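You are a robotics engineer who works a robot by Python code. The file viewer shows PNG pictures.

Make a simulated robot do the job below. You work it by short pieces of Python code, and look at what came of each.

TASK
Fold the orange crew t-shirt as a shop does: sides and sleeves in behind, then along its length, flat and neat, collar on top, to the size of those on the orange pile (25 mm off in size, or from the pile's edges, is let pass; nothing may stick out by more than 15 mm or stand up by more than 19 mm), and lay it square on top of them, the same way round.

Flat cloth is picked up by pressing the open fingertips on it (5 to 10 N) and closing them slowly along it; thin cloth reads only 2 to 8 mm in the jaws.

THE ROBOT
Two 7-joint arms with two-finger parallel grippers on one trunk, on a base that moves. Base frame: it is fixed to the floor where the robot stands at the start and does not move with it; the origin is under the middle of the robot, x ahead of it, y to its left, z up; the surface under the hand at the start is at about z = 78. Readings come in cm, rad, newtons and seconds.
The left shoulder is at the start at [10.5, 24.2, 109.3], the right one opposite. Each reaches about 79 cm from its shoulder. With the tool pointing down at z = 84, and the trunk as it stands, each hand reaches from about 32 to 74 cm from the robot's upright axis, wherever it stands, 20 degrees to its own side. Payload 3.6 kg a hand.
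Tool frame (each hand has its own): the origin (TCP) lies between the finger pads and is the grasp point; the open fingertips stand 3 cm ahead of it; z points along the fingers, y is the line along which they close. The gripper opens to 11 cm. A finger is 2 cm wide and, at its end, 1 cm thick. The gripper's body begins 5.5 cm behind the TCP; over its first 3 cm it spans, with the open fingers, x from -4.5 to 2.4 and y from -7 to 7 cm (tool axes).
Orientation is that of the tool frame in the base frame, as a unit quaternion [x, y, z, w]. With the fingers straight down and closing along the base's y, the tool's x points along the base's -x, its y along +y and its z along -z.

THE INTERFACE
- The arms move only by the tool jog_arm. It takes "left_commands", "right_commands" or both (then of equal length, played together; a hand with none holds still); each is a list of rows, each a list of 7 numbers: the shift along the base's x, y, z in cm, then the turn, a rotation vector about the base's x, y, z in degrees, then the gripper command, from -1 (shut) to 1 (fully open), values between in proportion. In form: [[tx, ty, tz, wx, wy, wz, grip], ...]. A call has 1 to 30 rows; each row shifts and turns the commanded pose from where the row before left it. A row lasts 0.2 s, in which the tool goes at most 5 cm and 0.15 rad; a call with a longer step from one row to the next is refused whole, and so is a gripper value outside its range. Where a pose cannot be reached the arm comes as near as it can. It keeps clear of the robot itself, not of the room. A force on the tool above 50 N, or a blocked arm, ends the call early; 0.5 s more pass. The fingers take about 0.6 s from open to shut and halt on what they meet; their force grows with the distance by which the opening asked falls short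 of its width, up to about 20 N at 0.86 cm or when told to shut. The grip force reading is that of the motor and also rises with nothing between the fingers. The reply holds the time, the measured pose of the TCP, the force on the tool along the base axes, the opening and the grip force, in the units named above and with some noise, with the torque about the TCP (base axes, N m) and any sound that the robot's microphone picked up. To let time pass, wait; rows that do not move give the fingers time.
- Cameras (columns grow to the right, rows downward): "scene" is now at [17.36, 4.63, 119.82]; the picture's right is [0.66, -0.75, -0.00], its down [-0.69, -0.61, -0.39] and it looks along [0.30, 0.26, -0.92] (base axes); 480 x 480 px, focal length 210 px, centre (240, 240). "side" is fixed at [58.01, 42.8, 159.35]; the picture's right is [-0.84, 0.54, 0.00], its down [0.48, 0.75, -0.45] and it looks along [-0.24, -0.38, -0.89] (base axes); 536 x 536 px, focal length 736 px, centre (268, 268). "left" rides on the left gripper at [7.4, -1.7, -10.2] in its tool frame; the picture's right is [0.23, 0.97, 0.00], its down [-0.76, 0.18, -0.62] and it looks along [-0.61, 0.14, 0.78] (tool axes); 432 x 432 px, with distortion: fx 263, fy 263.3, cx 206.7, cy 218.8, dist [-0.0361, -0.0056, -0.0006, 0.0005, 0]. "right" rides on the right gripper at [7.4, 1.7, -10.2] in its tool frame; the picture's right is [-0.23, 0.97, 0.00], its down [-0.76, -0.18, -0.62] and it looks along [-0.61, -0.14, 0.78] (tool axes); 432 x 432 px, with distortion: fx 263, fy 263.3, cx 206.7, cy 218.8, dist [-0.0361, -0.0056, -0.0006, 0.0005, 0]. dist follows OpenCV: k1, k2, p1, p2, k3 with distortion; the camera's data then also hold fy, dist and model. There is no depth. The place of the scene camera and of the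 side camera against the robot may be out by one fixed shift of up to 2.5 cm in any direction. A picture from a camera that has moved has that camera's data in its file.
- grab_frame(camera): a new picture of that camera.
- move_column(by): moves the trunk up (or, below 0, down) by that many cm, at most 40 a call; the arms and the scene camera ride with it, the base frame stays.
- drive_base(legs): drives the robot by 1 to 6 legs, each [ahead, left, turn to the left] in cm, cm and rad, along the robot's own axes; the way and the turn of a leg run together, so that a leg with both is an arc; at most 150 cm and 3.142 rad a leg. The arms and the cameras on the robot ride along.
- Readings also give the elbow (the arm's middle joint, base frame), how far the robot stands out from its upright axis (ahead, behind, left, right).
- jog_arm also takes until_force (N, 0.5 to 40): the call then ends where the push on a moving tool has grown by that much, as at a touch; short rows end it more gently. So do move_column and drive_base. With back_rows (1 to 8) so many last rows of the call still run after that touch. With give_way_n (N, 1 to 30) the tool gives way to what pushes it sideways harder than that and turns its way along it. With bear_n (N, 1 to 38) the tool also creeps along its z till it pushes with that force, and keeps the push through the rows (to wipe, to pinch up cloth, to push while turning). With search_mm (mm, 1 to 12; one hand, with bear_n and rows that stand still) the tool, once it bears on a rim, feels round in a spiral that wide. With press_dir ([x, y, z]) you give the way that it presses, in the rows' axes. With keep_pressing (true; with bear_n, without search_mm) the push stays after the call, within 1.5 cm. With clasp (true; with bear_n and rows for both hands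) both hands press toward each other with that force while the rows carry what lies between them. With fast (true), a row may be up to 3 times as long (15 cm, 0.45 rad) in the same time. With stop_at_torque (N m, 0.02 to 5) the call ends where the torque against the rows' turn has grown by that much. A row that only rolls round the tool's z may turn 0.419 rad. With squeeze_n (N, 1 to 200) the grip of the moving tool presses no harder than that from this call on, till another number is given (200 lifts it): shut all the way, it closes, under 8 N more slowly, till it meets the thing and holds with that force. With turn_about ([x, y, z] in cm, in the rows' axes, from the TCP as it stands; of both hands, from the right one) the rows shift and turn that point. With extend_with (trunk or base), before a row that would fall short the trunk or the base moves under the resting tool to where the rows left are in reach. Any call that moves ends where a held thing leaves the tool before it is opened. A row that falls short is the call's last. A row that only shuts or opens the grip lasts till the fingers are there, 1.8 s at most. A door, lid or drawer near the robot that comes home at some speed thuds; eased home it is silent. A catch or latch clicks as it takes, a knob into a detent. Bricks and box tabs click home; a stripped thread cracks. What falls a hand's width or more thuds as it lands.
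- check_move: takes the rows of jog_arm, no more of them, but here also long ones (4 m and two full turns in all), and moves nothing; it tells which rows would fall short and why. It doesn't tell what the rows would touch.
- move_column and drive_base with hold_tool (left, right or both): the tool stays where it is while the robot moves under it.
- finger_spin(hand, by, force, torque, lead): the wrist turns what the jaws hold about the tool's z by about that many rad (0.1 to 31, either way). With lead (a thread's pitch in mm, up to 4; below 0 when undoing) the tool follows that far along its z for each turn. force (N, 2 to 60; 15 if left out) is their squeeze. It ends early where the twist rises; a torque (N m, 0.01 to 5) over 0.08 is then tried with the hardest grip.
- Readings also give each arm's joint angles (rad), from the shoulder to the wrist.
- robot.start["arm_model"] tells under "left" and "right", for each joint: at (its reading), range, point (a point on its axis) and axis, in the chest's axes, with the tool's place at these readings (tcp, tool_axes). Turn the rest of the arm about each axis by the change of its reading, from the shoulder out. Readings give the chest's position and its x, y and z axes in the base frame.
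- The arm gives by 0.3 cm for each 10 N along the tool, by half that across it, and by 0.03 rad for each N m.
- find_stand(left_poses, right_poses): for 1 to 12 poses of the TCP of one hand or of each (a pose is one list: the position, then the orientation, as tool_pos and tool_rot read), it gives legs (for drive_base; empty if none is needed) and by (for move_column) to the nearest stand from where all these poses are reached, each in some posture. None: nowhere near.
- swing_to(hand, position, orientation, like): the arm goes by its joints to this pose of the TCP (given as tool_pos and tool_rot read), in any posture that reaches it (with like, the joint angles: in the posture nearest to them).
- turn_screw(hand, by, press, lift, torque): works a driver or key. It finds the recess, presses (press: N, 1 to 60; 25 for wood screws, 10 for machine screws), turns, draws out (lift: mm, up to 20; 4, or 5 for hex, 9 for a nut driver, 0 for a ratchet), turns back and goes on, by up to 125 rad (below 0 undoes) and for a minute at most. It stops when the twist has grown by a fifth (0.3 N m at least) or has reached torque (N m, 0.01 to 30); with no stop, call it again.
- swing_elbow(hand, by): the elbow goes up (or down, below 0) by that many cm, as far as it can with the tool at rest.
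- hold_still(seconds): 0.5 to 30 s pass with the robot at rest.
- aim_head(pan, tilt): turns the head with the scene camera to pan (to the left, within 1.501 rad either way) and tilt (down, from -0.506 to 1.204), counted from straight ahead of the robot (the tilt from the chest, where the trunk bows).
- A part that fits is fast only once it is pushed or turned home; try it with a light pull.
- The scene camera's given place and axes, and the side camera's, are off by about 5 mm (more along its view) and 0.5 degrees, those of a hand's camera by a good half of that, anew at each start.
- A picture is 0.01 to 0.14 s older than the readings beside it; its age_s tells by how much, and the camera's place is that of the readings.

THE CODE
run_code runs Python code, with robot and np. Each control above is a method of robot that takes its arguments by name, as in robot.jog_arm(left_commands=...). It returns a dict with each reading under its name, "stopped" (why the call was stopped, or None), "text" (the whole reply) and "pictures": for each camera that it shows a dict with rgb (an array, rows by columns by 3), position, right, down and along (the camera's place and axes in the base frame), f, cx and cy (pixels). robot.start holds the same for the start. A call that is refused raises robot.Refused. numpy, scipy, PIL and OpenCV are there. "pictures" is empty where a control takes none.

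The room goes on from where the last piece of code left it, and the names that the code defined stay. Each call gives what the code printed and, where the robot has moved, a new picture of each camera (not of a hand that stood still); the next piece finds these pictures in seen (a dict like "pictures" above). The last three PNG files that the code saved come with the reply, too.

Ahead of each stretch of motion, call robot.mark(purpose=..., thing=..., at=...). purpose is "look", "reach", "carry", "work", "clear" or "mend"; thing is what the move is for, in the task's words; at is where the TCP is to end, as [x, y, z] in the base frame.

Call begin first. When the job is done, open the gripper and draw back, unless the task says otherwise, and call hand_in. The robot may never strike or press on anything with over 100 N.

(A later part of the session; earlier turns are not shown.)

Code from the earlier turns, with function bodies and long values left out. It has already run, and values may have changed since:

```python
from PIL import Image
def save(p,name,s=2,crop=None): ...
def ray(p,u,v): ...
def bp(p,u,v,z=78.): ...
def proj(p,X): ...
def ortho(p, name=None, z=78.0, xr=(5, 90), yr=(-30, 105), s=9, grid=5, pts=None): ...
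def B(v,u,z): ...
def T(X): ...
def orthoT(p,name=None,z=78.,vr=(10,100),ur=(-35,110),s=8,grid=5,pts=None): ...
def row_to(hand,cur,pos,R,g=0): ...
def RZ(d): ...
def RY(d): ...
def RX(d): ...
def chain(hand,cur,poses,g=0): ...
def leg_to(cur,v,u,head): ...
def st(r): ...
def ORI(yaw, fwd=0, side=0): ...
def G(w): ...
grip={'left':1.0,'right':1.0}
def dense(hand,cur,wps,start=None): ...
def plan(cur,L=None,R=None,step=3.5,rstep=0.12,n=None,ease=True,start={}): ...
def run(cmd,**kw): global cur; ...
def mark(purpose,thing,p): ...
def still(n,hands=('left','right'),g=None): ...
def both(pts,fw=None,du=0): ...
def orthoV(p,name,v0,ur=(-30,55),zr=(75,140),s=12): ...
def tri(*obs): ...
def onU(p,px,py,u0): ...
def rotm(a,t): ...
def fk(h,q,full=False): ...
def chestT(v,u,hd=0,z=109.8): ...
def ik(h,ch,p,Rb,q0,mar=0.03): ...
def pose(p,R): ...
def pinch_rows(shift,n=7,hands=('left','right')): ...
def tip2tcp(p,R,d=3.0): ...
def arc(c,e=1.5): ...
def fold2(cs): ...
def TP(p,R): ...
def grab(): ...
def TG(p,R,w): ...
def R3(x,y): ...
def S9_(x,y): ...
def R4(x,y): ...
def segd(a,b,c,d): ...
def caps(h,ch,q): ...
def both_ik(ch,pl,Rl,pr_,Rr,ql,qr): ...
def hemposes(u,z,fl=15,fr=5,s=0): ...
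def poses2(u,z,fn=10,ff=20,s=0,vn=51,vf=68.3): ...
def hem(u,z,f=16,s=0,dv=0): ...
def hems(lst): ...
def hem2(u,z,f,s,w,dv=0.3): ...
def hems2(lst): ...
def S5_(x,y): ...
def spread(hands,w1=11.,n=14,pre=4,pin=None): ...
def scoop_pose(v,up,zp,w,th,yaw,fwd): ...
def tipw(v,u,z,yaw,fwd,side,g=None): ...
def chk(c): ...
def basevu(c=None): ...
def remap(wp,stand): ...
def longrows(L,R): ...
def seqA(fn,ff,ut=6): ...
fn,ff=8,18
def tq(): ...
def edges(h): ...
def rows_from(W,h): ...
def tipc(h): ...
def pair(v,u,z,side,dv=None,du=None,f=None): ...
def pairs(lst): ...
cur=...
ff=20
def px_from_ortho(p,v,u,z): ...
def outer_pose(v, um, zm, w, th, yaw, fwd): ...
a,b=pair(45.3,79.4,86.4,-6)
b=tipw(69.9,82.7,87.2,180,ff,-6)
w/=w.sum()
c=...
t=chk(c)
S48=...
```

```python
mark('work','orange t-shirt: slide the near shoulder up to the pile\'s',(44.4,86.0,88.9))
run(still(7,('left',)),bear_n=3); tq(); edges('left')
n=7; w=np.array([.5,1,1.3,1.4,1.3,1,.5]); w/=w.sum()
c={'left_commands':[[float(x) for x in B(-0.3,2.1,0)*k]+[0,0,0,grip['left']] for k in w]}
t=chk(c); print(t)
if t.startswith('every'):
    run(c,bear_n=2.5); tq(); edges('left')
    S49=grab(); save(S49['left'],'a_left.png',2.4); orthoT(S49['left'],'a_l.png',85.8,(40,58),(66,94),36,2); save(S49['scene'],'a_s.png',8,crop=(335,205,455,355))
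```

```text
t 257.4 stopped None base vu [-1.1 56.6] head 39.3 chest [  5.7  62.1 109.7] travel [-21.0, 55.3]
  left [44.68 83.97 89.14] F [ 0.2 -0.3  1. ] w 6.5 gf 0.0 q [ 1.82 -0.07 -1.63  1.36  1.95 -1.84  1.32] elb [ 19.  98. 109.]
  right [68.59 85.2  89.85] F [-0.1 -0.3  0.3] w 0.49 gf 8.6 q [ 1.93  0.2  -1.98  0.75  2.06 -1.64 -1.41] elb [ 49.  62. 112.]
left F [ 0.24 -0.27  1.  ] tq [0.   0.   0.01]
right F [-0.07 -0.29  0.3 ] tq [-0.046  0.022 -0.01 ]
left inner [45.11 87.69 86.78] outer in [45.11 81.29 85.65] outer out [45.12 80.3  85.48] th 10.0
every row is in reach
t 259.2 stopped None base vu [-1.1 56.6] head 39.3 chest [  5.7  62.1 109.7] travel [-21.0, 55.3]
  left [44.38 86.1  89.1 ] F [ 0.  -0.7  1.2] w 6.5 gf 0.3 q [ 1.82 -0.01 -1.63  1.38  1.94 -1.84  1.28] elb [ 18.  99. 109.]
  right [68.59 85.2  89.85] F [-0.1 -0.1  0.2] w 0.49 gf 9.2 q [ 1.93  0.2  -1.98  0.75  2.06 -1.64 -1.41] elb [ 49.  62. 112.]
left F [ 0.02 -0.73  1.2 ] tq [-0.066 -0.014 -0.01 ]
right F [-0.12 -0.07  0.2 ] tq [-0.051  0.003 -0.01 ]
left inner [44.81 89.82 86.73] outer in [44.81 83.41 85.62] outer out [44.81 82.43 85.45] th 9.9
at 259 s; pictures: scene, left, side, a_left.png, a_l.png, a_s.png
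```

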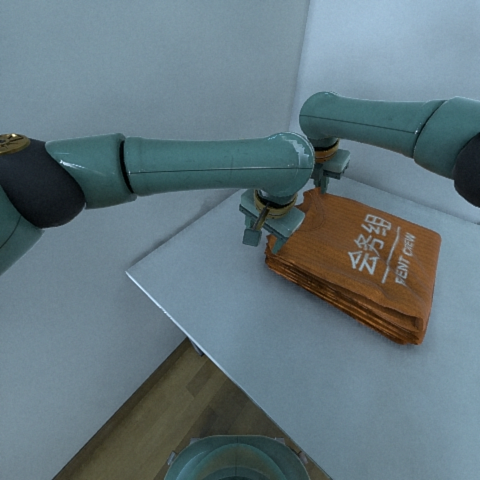

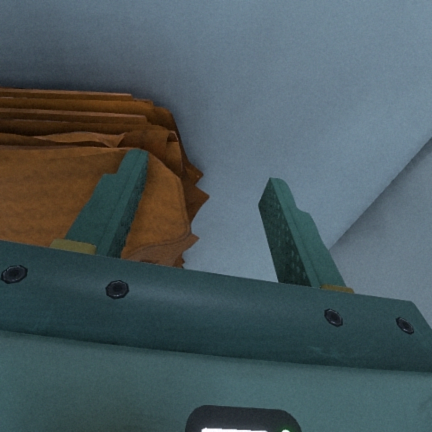

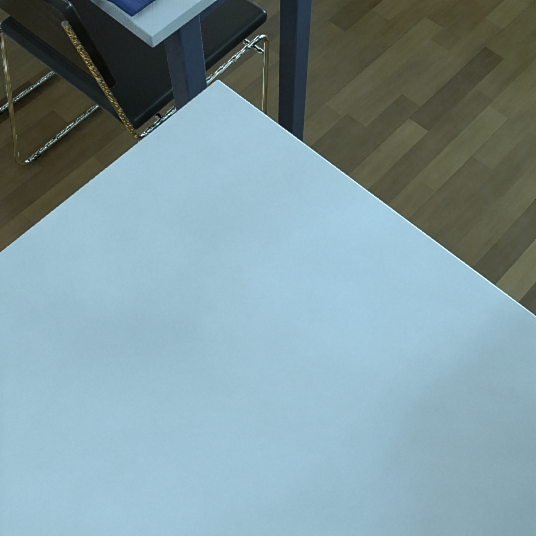

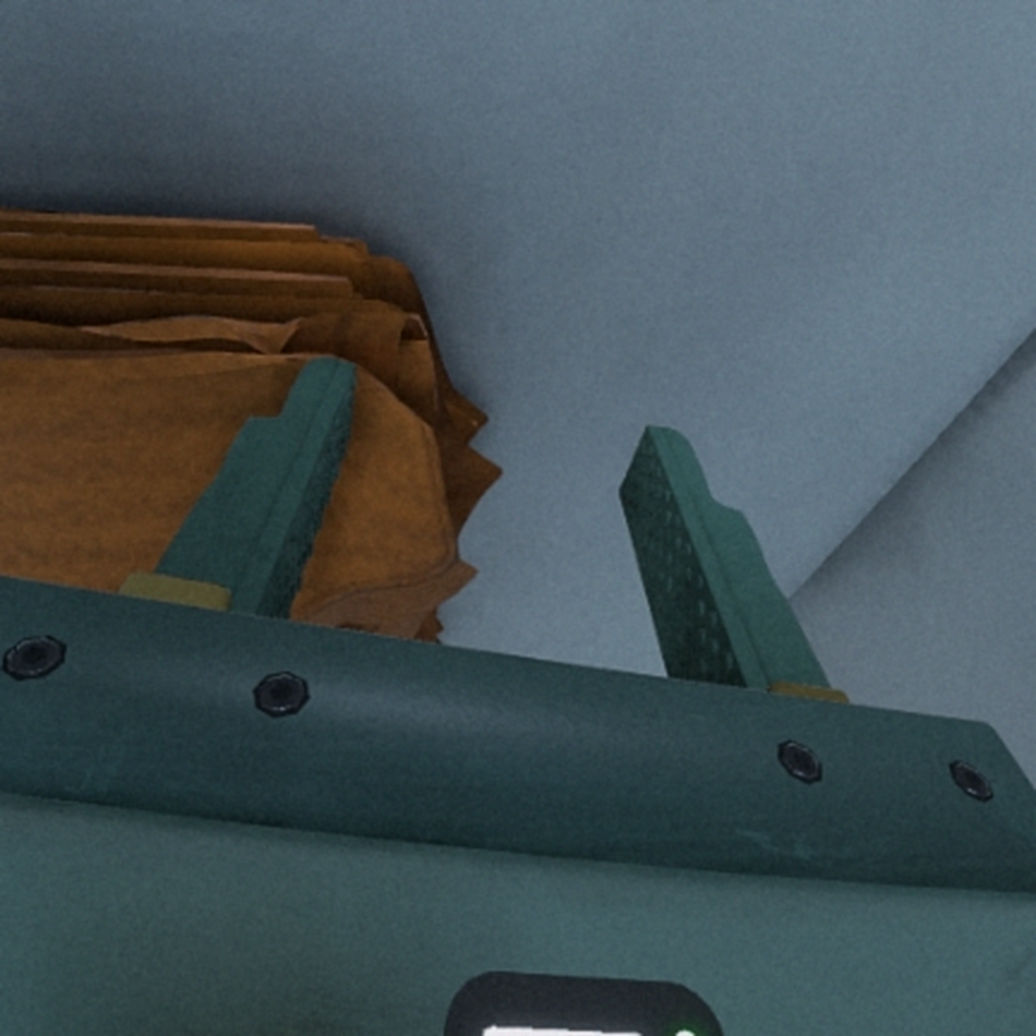

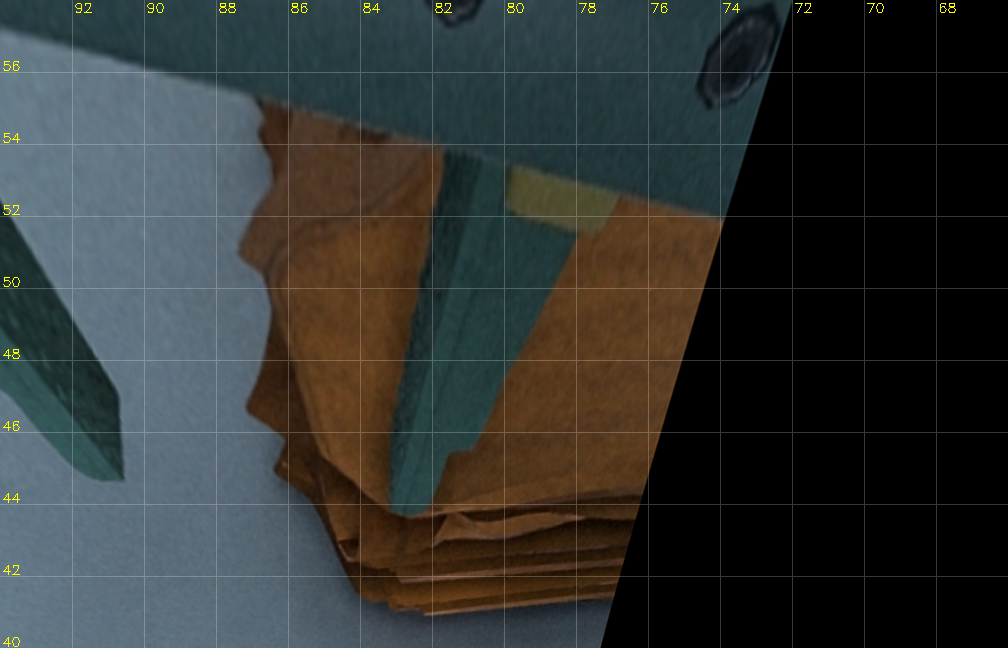

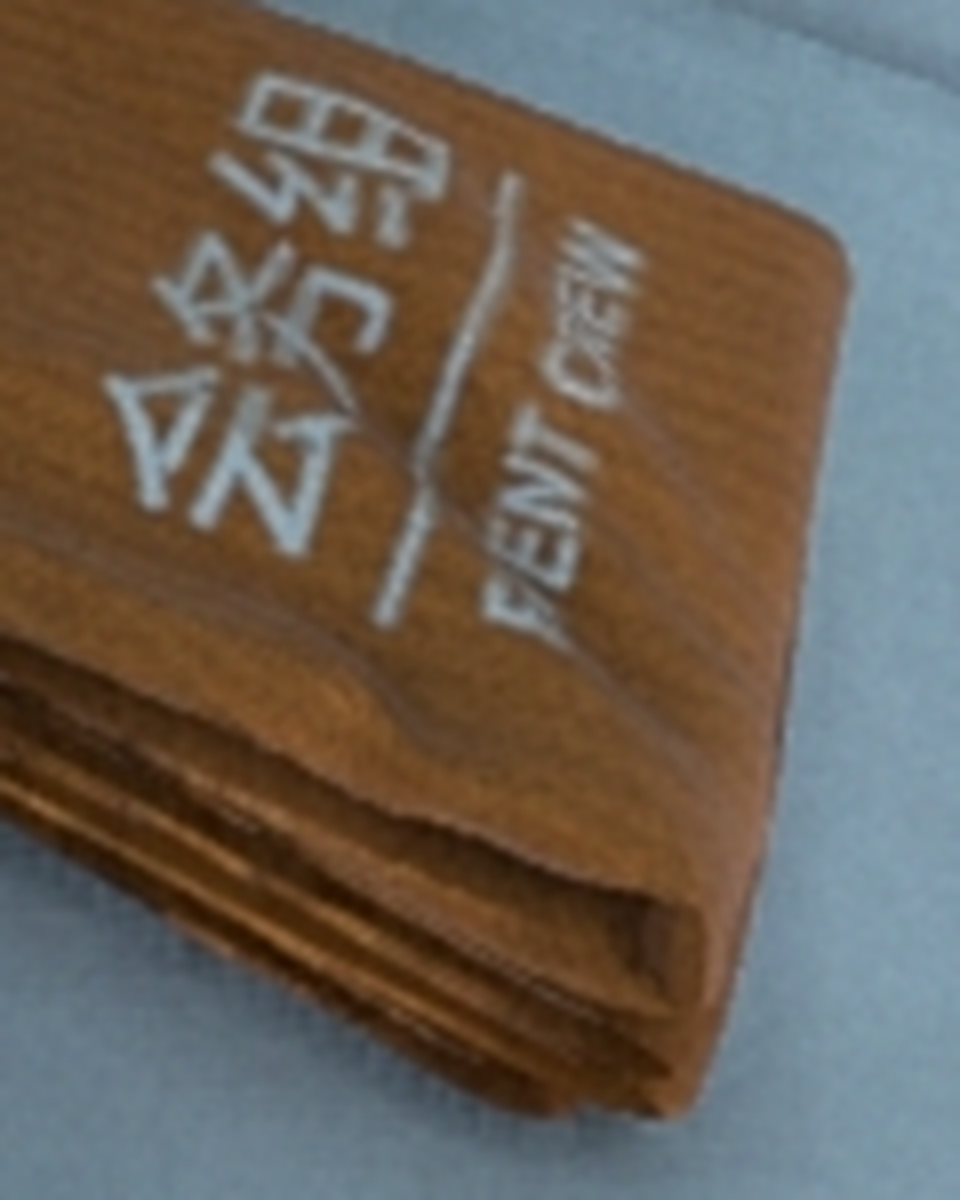

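```python
mark('clear','orange t-shirt, shoulders',(68.6,87.5,89.8))
ws=np.linspace(0.5,6.5,8); ths=np.linspace(-6,9,8); zs=np.interp(np.arange(8),[0,2,7],[87.1,86.5,86.5])
W=[outer_pose(69.65,84.65,z,w,th,180,ff) for w,th,z in zip(ws,ths,zs)]
rr=rows_from(W,'right')+[[0,0,0,0,0,0,G(6.5)]]
c={'right_commands':rr}; t=chk(c); print(t)
if t.startswith('every'):
    run(c)
    S50=grab()
    mark('look','orange t-shirt on the pile',(43.5,72.5,105))
    L=[tipw(44.8,85.5,91,0,fn,6),tipw(44,72,102,0,fn,-8)]; R=[tipw(69.6,87,91.5,180,ff,6),tipw(69,73,102,180,16,-4)]
    c=plan(cur,L=L,R=R,step=3); t=chk(c); print(t)
    if t.startswith('every'):
        run(c)
        S51=grab(); save(S51['left'],'a_left.png',2.4); save(S51['right'],'a_right.png',2.4); save(S50['right'],'a_right0.png',2.4)
```

```text
every row is in reach
t 261.1 stopped None base vu [-1.1 56.6] head 39.3 chest [  5.6  62.1 109.7] travel [-21.0, 55.3]
  left [44.38 86.14 89.1 ] F [ 0.  -0.6  0.9] w 6.5 gf 0.4 q [ 1.82 -0.01 -1.63  1.38  1.94 -1.84  1.28] elb [ 18.  99. 109.]
  right [68.58 87.52 89.75] F [-0.1 -0.1 -0.2] w 6.46 gf 0.4 q [ 1.95  0.31 -1.96  0.93  1.95 -1.34 -1.39] elb [ 50.  59. 112.]
every row is in reach
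t 263.6 stopped None base vu [-1.1 56.6] head 39.3 chest [  5.7  62.1 109.6] travel [-21.0, 55.3]
  left [ 43.65  72.42 104.9 ] F [-0.1 -0.1 -0.2] w 6.5 gf 0.1 q [ 2.09 -0.19 -1.42  1.27  2.4  -1.88  1.42] elb [ 19.  93. 118.]
  right [ 68.2   73.09 104.9 ] F [ 0.1 -0.3  0. ] w 6.46 gf 0.1 q [ 2.34  0.61 -2.03  1.26  2.33 -1.89 -1.3 ] elb [ 51.  48. 122.]
at 264 s; pictures: scene, right, left, side, a_left.png, a_right.png, a_right0.png
```

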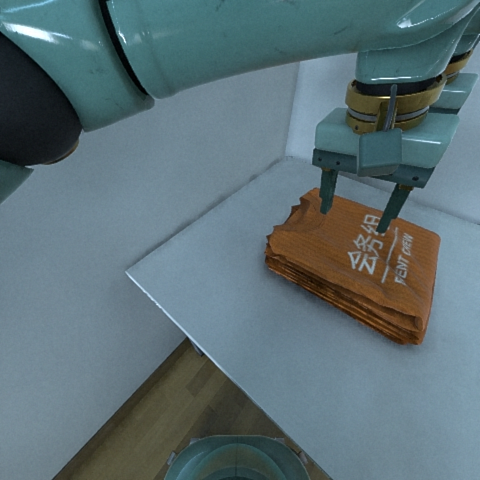

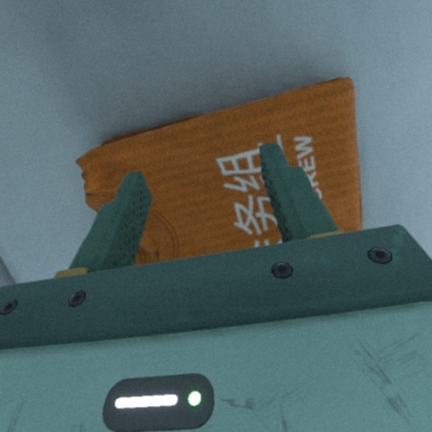

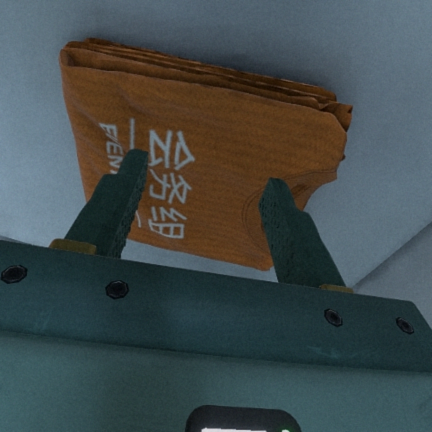

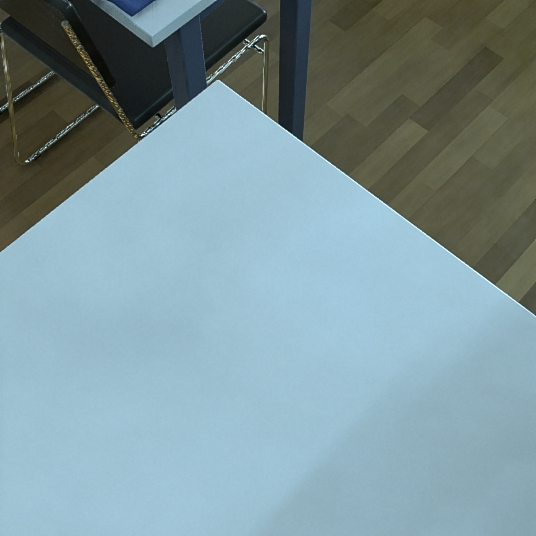

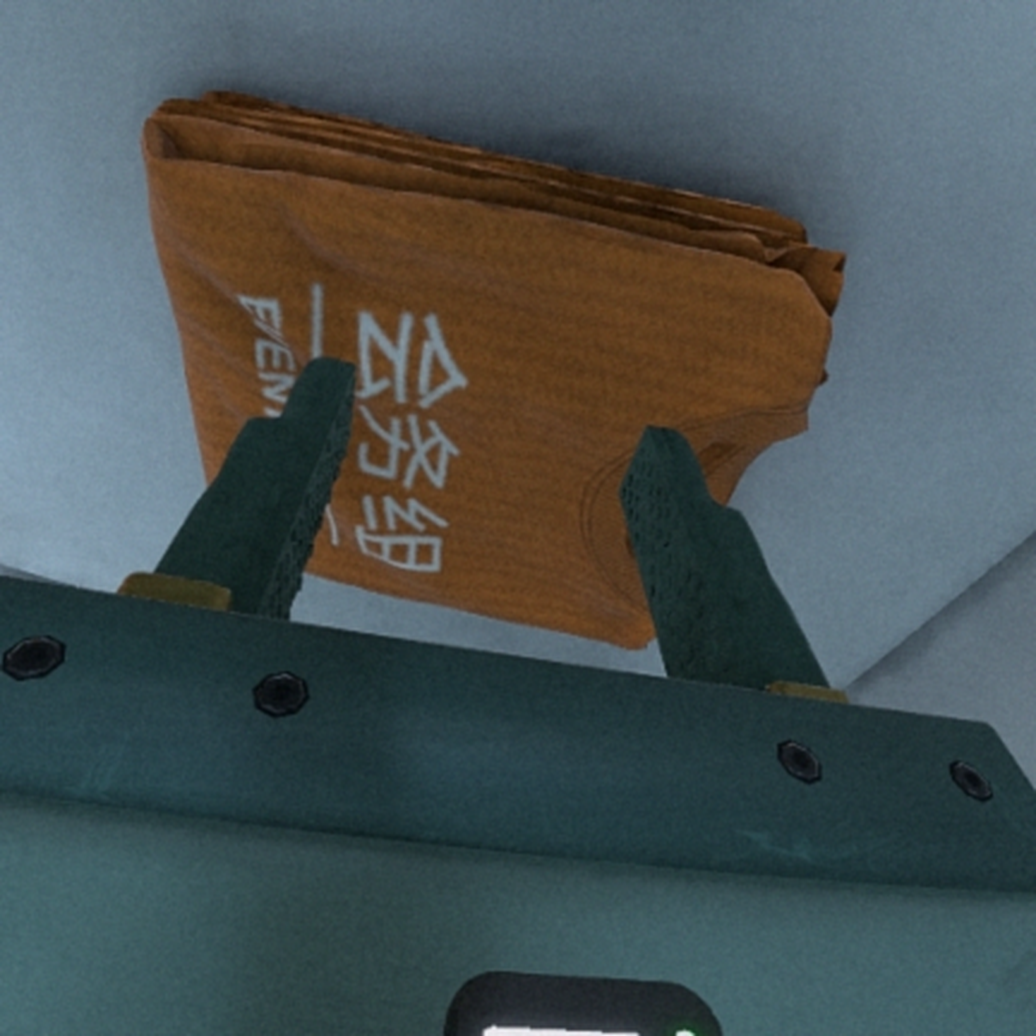

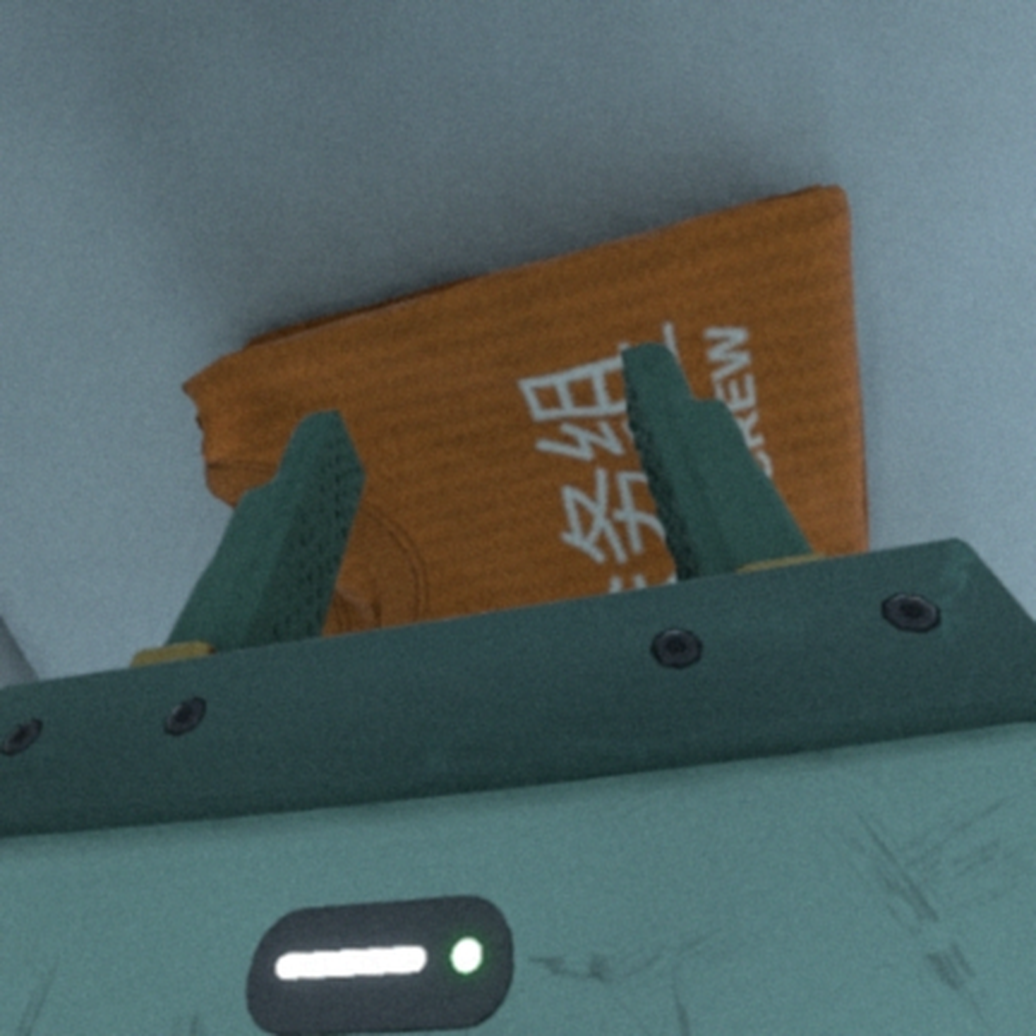

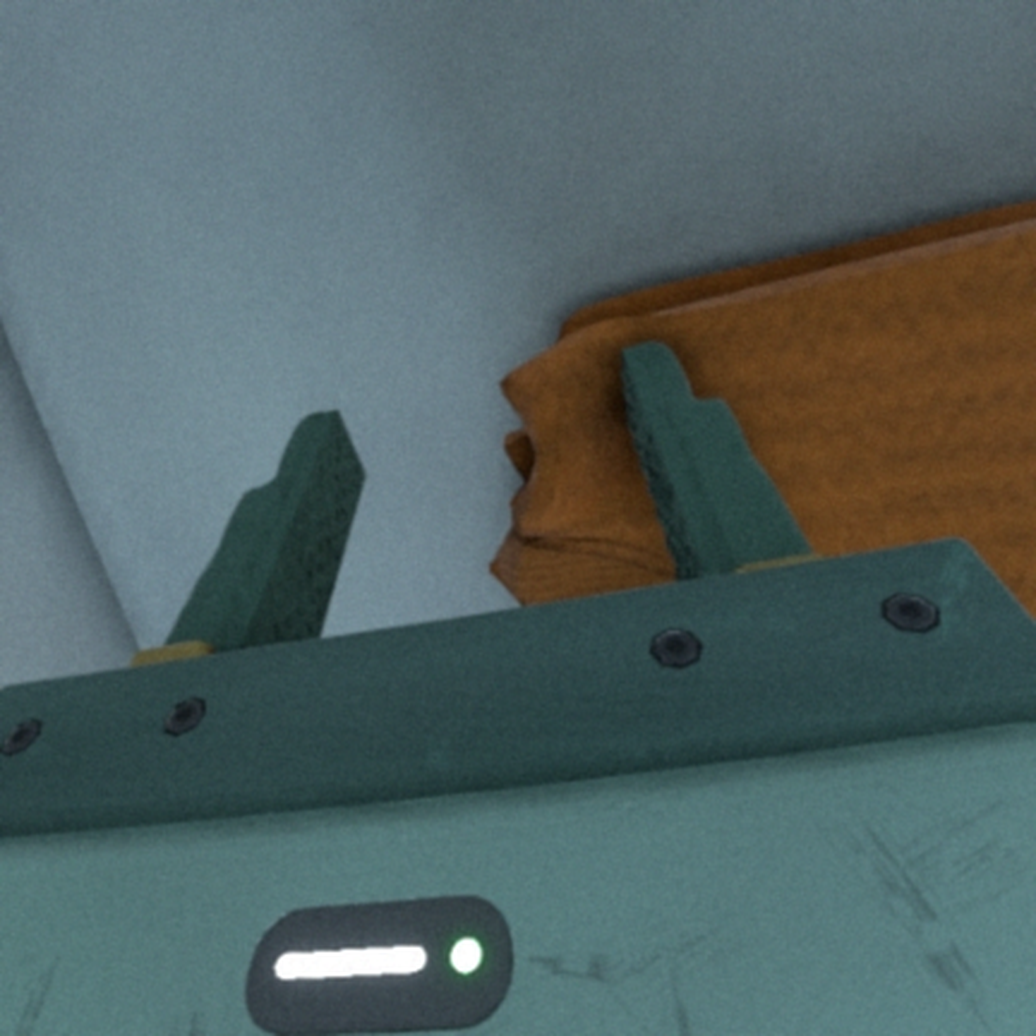

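```python
def avg(cam,n=8):
    ps=[robot.grab_frame(camera=cam)['pictures'][cam] for i in range(n)]
    q=dict(ps[-1]); q['rgb']=np.clip(np.mean([p['rgb'].astype(float) for p in ps],0),0,255).astype(np.uint8); q['f32']=np.mean([p['rgb'].astype(np.float32) for p in ps],0)
    for k in ('position','right','down','along'): q[k]=np.mean([p[k] for p in ps],0)
    return q
A52={c:avg(c) for c in ('left','right','scene')}
orthoT(A52['left'],'a_l.png',86.3,(38,78),(48,94),22,2)
orthoT(A52['right'],'a_r.png',86.3,(50,78),(48,94),22,2)
orthoT(A52['scene'],'a_s.png',86.3,(36,76),(48,94),22,2)
for c in A52: print(c,T(np.array(A52[c]['position'])).round(1))
```

```text
left [ 35.   71.9 114.2]
right [ 72.4  72.2 116.9]
scene [ 15.8  70.5 122.3]
at 264 s; pictures: a_l.png, a_r.png, a_s.png
```

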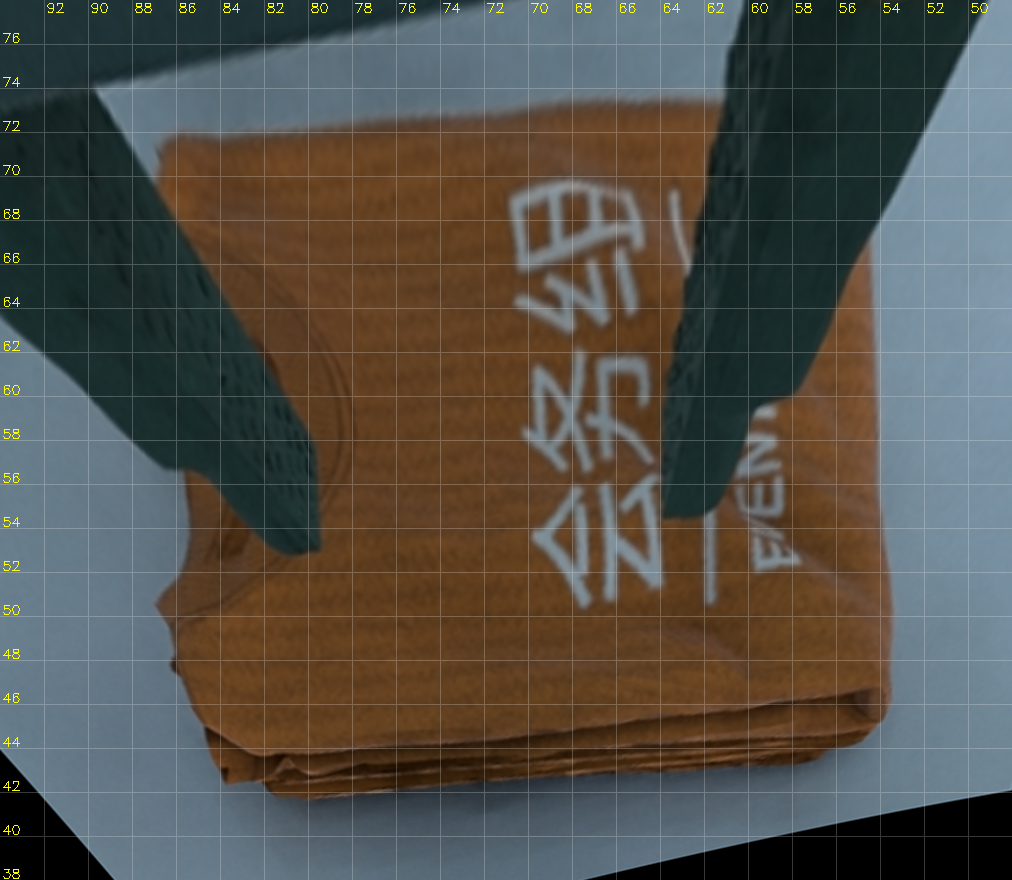

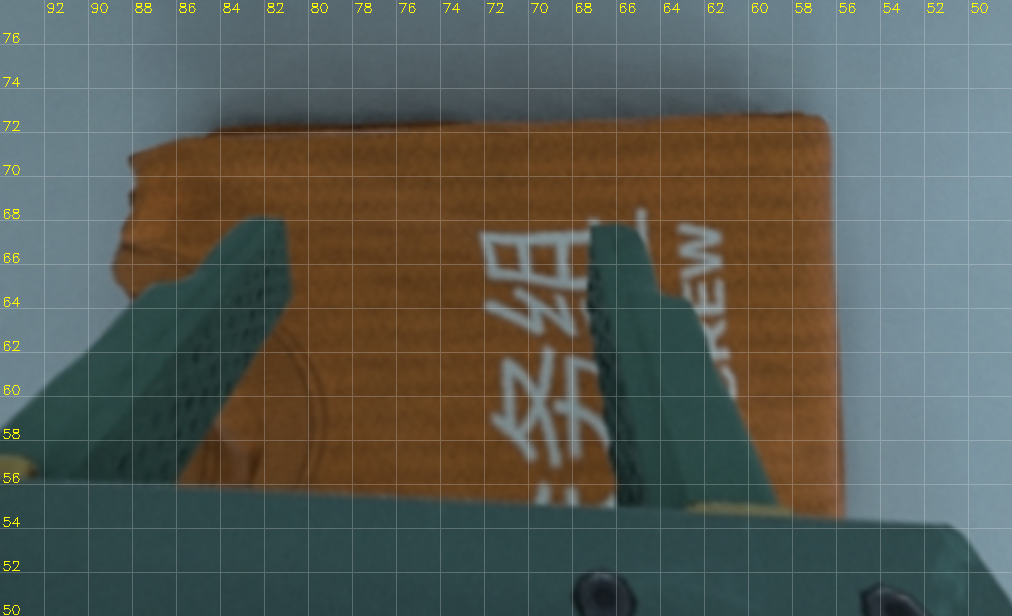

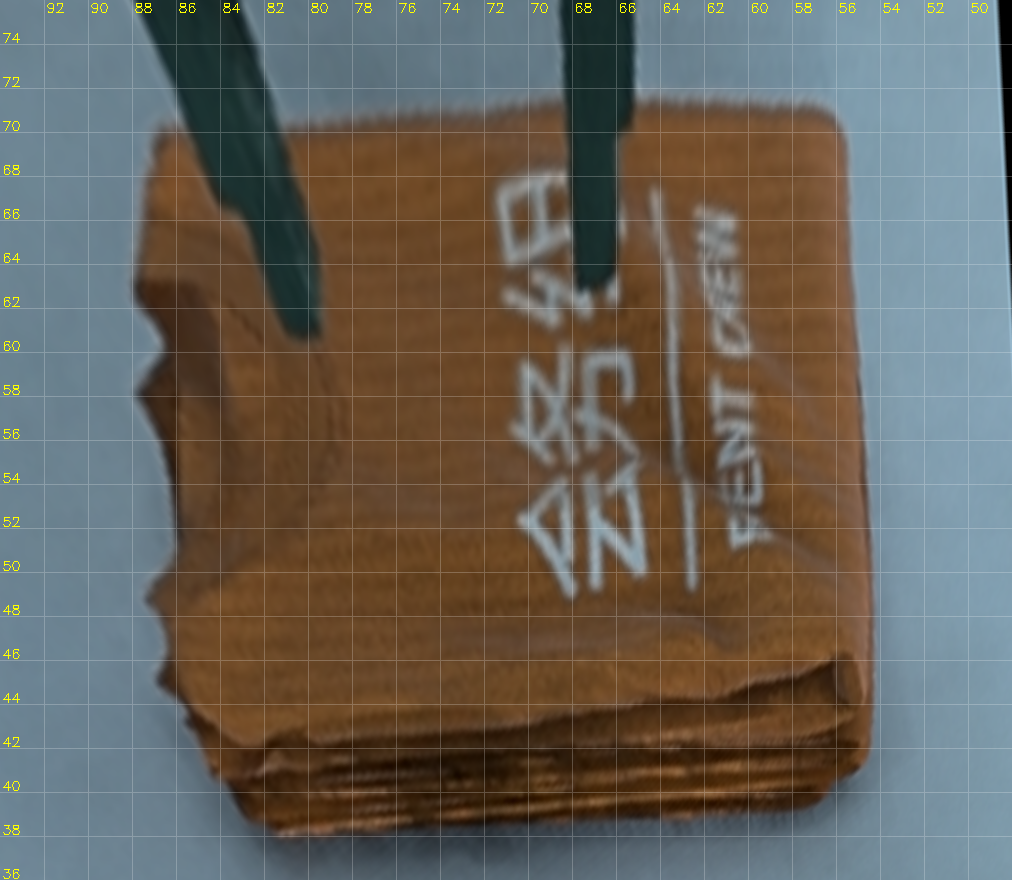

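```python
import cv2
from scipy.ndimage import gaussian_filter, uniform_filter
def warp(p,V,U,Z,off=(0,0,0)):
    X=np.stack([V+off[0],U+off[1],Z+off[2]+0*V],-1).reshape(-1,3)
    Xb=X[:,0:1]*B(1,0,0)+X[:,1:2]*B(0,1,0)+X[:,2:3]*np.array([0,0,1.])
    a,b=proj(p,Xb); im=p.get('f32',p['rgb'].astype(np.float32)).astype(np.float32)
    return cv2.remap(im,a.reshape(V.shape).astype(np.float32),b.reshape(V.shape).astype(np.float32),cv2.INTER_CUBIC,borderValue=0)
def clothmask(im):
    r,g,b=im[...,0],im[...,1],im[...,2]
    return ((r>1.15*g)&(r>45))|((r>110)&(r>0.8*b))
def sweep(p1,p2,off2,vr=(42,74),ur=(52,90),zs=np.arange(83.5,90,0.1),s=0.1,sig=9,off1=(0,0,0)):
    V,U=np.meshgrid(np.arange(vr[1],vr[0],-s),np.arange(ur[1],ur[0],-s),indexing='ij'); sc=[]
    for z in zs:
        F=[];M=1
        for p,o in ((p1,off1),(p2,off2)):
            im=warp(p,V,U,z,o); m=cv2.erode(clothmask(im).astype(np.uint8),np.ones((5,5))).astype(float)
            g=np.log(im[...,0]+im[...,1]+5); lo=gaussian_filter(g*m,6)/(gaussian_filter(m,6)+1e-6)
            f=(gaussian_filter(g,0.9)-lo)*m; f=f/np.sqrt(gaussian_filter(f*f,4)+1e-5); F.append(f); M=M*m
        num=gaussian_filter(F[0]*F[1]*M,sig); den=np.sqrt(gaussian_filter(F[0]**2*M,sig)*gaussian_filter(F[1]**2*M,sig))+1e-6
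        sc.append(np.where(gaussian_filter(M,sig)>0.45,num/den,-1))
    sc=np.array(sc); return V,U,zs,sc
def showmap(V,U,zs,sc,name,thr=0.35,lo=84.5,hi=88.5):
    Z=zs[sc.argmax(0)]; Q=sc.max(0)
    im=cv2.applyColorMap((np.clip((Z-lo)/(hi-lo),0,1)*255).astype(np.uint8),cv2.COLORMAP_TURBO)[...,::-1].copy(); im[Q<thr]=40
    im=cv2.resize(im,None,fx=2.6,fy=2.6,interpolation=cv2.INTER_NEAREST)
    for i in range(10,V.shape[0],20):
        cv2.putText(im,'%.0f'%V[i,0],(2,int(i*2.6)+4),0,0.4,(255,255,255),1)
        for j in range(20,V.shape[1],20):
            if i==10: cv2.putText(im,'%.0f'%U[0,j],(int(j*2.6)-8,10),0,0.4,(255,255,255),1)
            if Q[i,j]>=thr: cv2.putText(im,'%.1f'%Z[i,j],(int(j*2.6)-15,int(i*2.6)+4),0,0.4,(0,0,0),1)
    Image.fromarray(im).save(name); return Z,Q
best=None
for du in (1.2,1.35,1.5,1.65):
    V,U,zs,sc=sweep(A52['left'],A52['right'],(0,du,0),vr=(54,74),zs=np.arange(84.5,89.1,0.15))
    m=sc.max(0); q=np.mean(m[m>0]); print(du,q.round(3))
    if best is None or q>best[0]: best=(q,du,V,U,zs,sc)
Z,Q=showmap(*best[2:],'a_h.png'); print(np.percentile(Z[Q>0.45],[5,25,50,75,95,99]))
```

```text
1.2 0.504
1.35 0.542
1.5 0.495
1.65 0.456
[85.25 85.85 86.15 86.9  87.65 88.25]
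at 264 s; pictures: a_h.png
```

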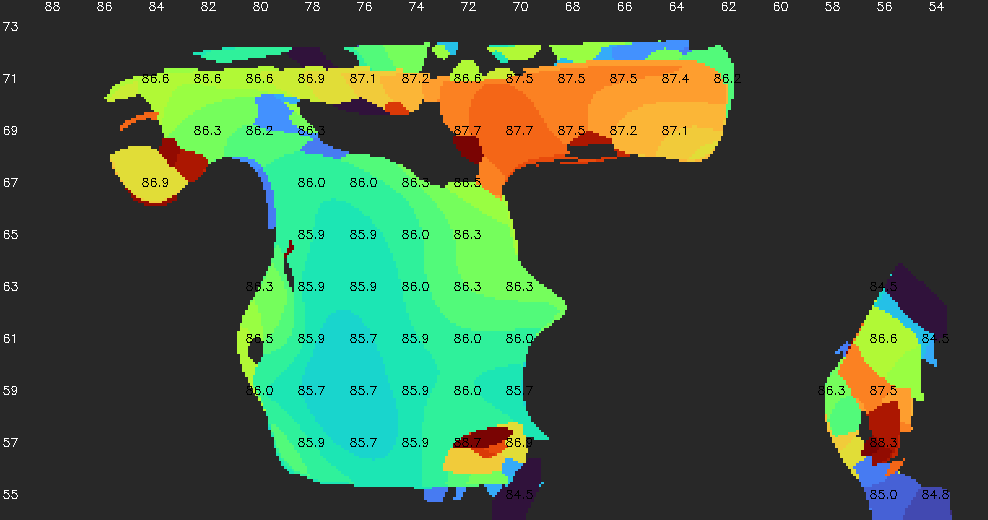

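```python
L=[tipw(44,83,99,0,6,2)]; R=[tipw(62,61,104,180,4,0,G(0.4))]
c=plan(cur,L=L,R=R,step=3); t=chk(c); print(t)
if t.startswith('every'):
    mark('reach','orange t-shirt: near corner of the fold, to press it flat',(61.8,61,107))
    run(c)
    A53={k:avg(k) for k in ('left','right','scene')}
    orthoT(A53['left'],'a_l.png',86.3,(38,78),(48,94),22,2)
    orthoT(A53['right'],'a_r.png',86.3,(38,78),(48,94),22,2)
    orthoT(A53['scene'],'a_s.png',86.3,(36,76),(48,94),22,2)
```

```text
every row is in reach
t 265.4 stopped None base vu [-1.1 56.6] head 39.3 chest [  5.7  62.1 109.6] travel [-21.0, 55.3]
  left [ 43.6   82.94 101.99] F [-0.2 -0.   0.1] w 6.5 gf 0.1 q [ 2.06 -0.04 -1.51  1.3   2.37 -1.98  1.32] elb [ 18.  98. 117.]
  right [ 61.71  61.04 107.03] F [0.  0.5 0.2] w 2.85 gf 0.1 q [ 2.57  1.01 -2.06  1.68  2.6  -2.08 -1.16] elb [ 50.  35. 121.]
at 266 s; pictures: scene, right, left, side, a_l.png, a_r.png, a_s.png
```

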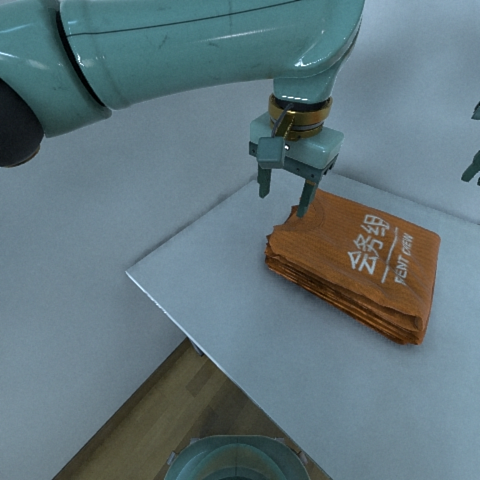

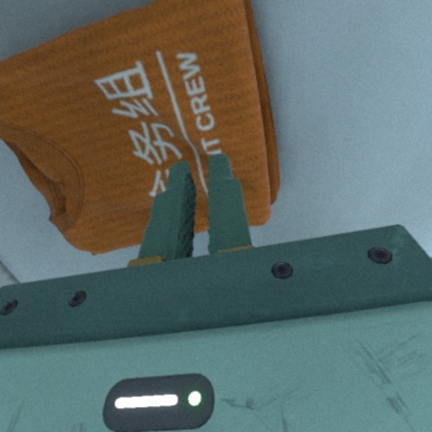

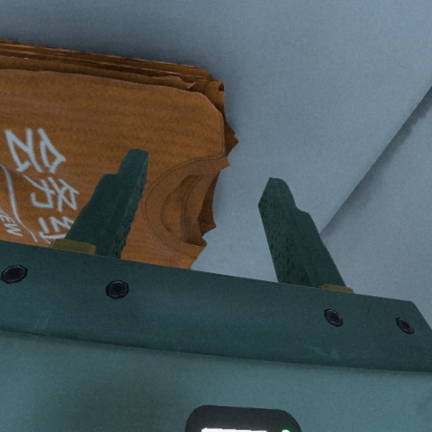

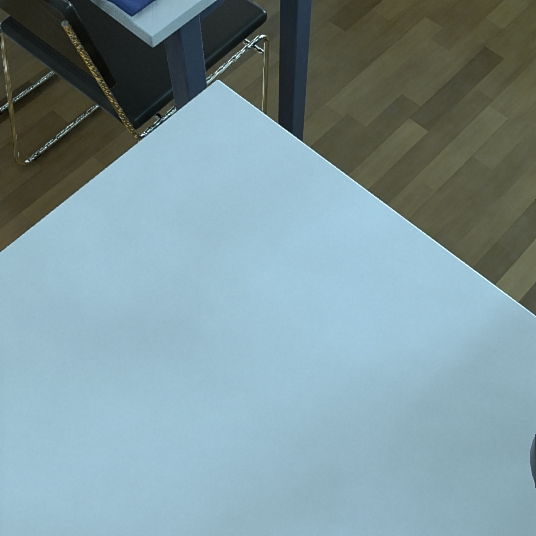

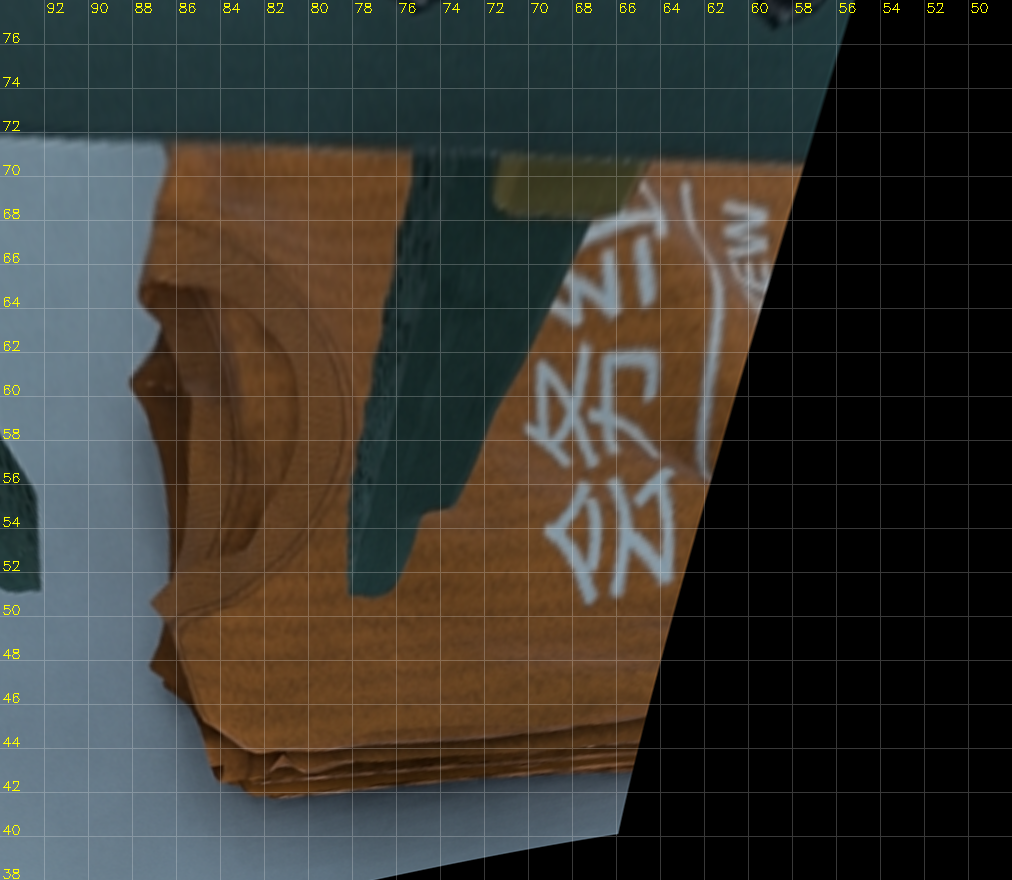

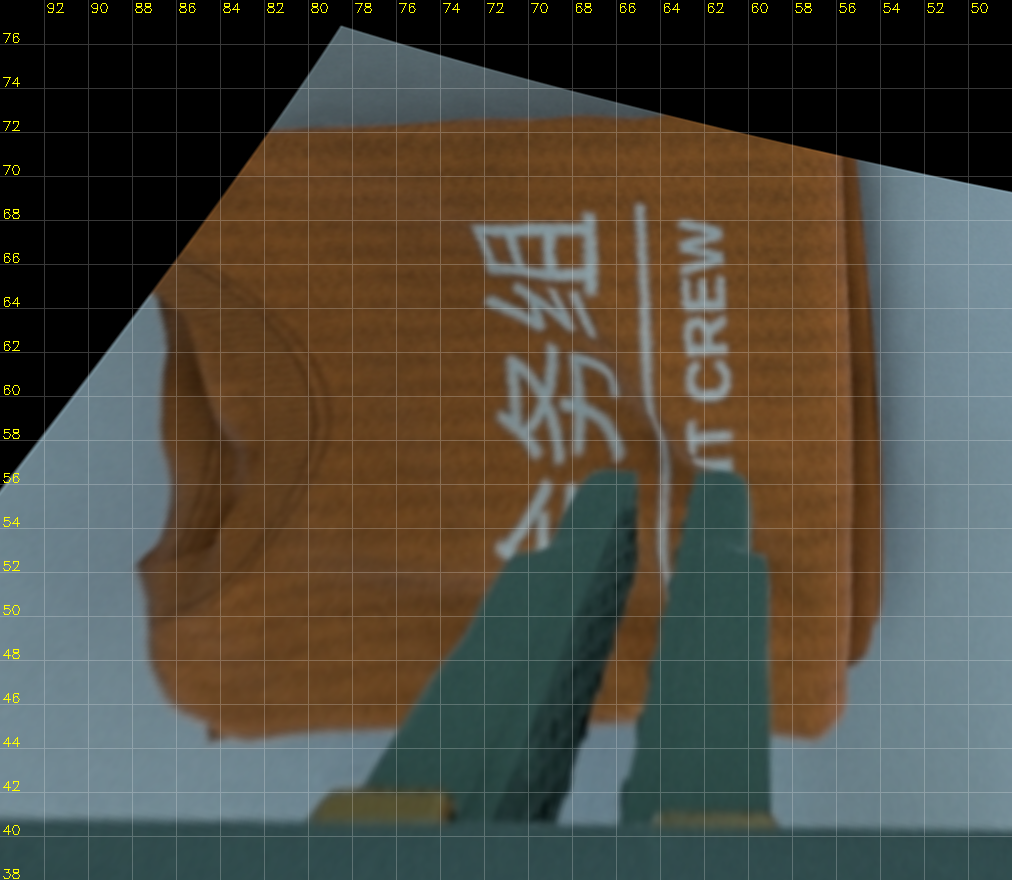

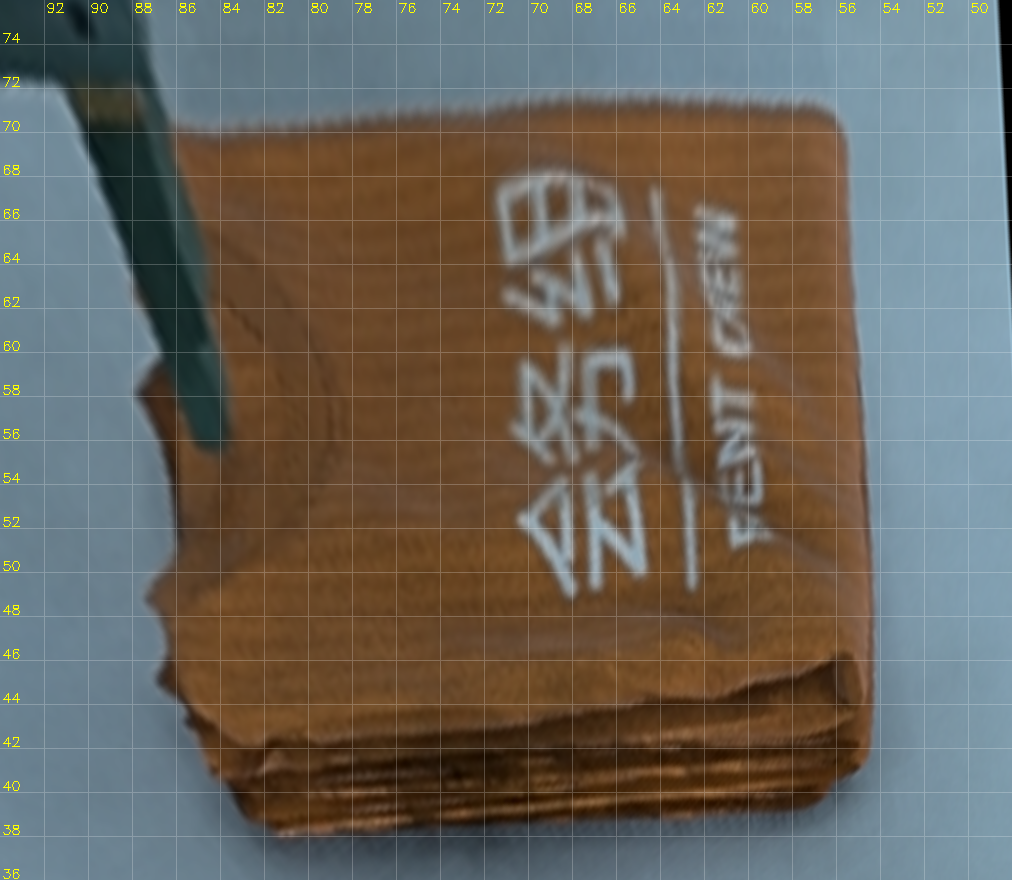

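```python
def feat(p,V,U,z,o):
    im=warp(p,V,U,z,o); m=cv2.erode(clothmask(im).astype(np.uint8),np.ones((3,3))).astype(np.float32)
    gf=lambda x,s: cv2.GaussianBlur(x.astype(np.float32),(0,0),s)
    g=np.log(np.maximum(im[...,0]+im[...,1],0)+5); lo=gf(g*m,5)/(gf(m,5)+1e-6)
    f=(gf(g,0.8)-lo)*m; return f/np.sqrt(gf(f*f,4)+1e-5),m
def multisweep(views,pairs_,vr=(42,74),ur=(52,90),zs=np.arange(84.5,89.6,0.1),s=0.1,sig=8):
    V,U=np.meshgrid(np.arange(vr[1],vr[0],-s),np.arange(ur[1],ur[0],-s),indexing='ij'); sc=[]
    gf=lambda x: cv2.GaussianBlur(x.astype(np.float32),(0,0),sig)
    for z in zs:
        F={k:feat(p,V,U,z,o) for k,(p,o) in views.items() if any(k in q for q in pairs_)}
        S=0;Wt=0
        for a,b in pairs_:
            M=F[a][1]*F[b][1]; w=gf(M); n=gf(F[a][0]*F[b][0]*M)/(np.sqrt(gf(F[a][0]**2*M)*gf(F[b][0]**2*M))+1e-6)
            w=np.where(w>0.35,w,0); S=S+n*w; Wt=Wt+w
        sc.append(S/(Wt+0.3))
    return V,U,zs,np.array(sc)
# align each view to the L52 frame on the print, at the heights already found
V0,U0=best[2],best[3]; Zs=np.where(Q>0.5,Z,86.0); wgt=(Q>0.5)&(V0<67)&(V0>56)&(U0>68)&(U0<80)
def align(p,o0,ref=A52['left']):
    f0,m0=feat(ref,V0,U0,Zs,(0,0,0)); res=[]
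    for dv in np.arange(-0.8,0.81,0.1):
        for du in np.arange(-0.8,0.81,0.1):
            f,m=feat(p,V0,U0,Zs,(o0[0]+dv,o0[1]+du,0)); M=m*m0*wgt
            res.append(((f*f0*M).sum()/np.sqrt((f*f*M).sum()*(f0*f0*M).sum()+1e-6),o0[0]+dv,o0[1]+du))
    return max(res)
views={'L52':(A52['left'],(0,0,0)),'R52':(A52['right'],(0,1.35,0))}
for k,p,o in (('L53',A53['left'],(0,0)),('R53',A53['right'],(0,1.3)),('S53',A53['scene'],(-1.4,0.6))):
    r=align(p,o); print(k,np.round(r,2)); views[k]=(p,(r[1],r[2],0))
M=multisweep(views,[('L52','R52'),('L52','R53'),('L53','R53'),('L53','R52'),('S53','R53'),('S53','R52'),('S53','L52'),('L52','L53')])
Z2,Q2=showmap(*M,'a_h.png',thr=0.25); print(np.percentile(Z2[Q2>0.35],[5,25,50,75,95,99]))
```

```text
L53 [ 0.7  0.3 -0.3]
R53 [0.82 0.2  1.3 ]
S53 [ 0.69 -1.6   0.5 ]
[85.3 86.  86.5 87.1 88.  89.1]
at 266 s; pictures: a_h.png
```

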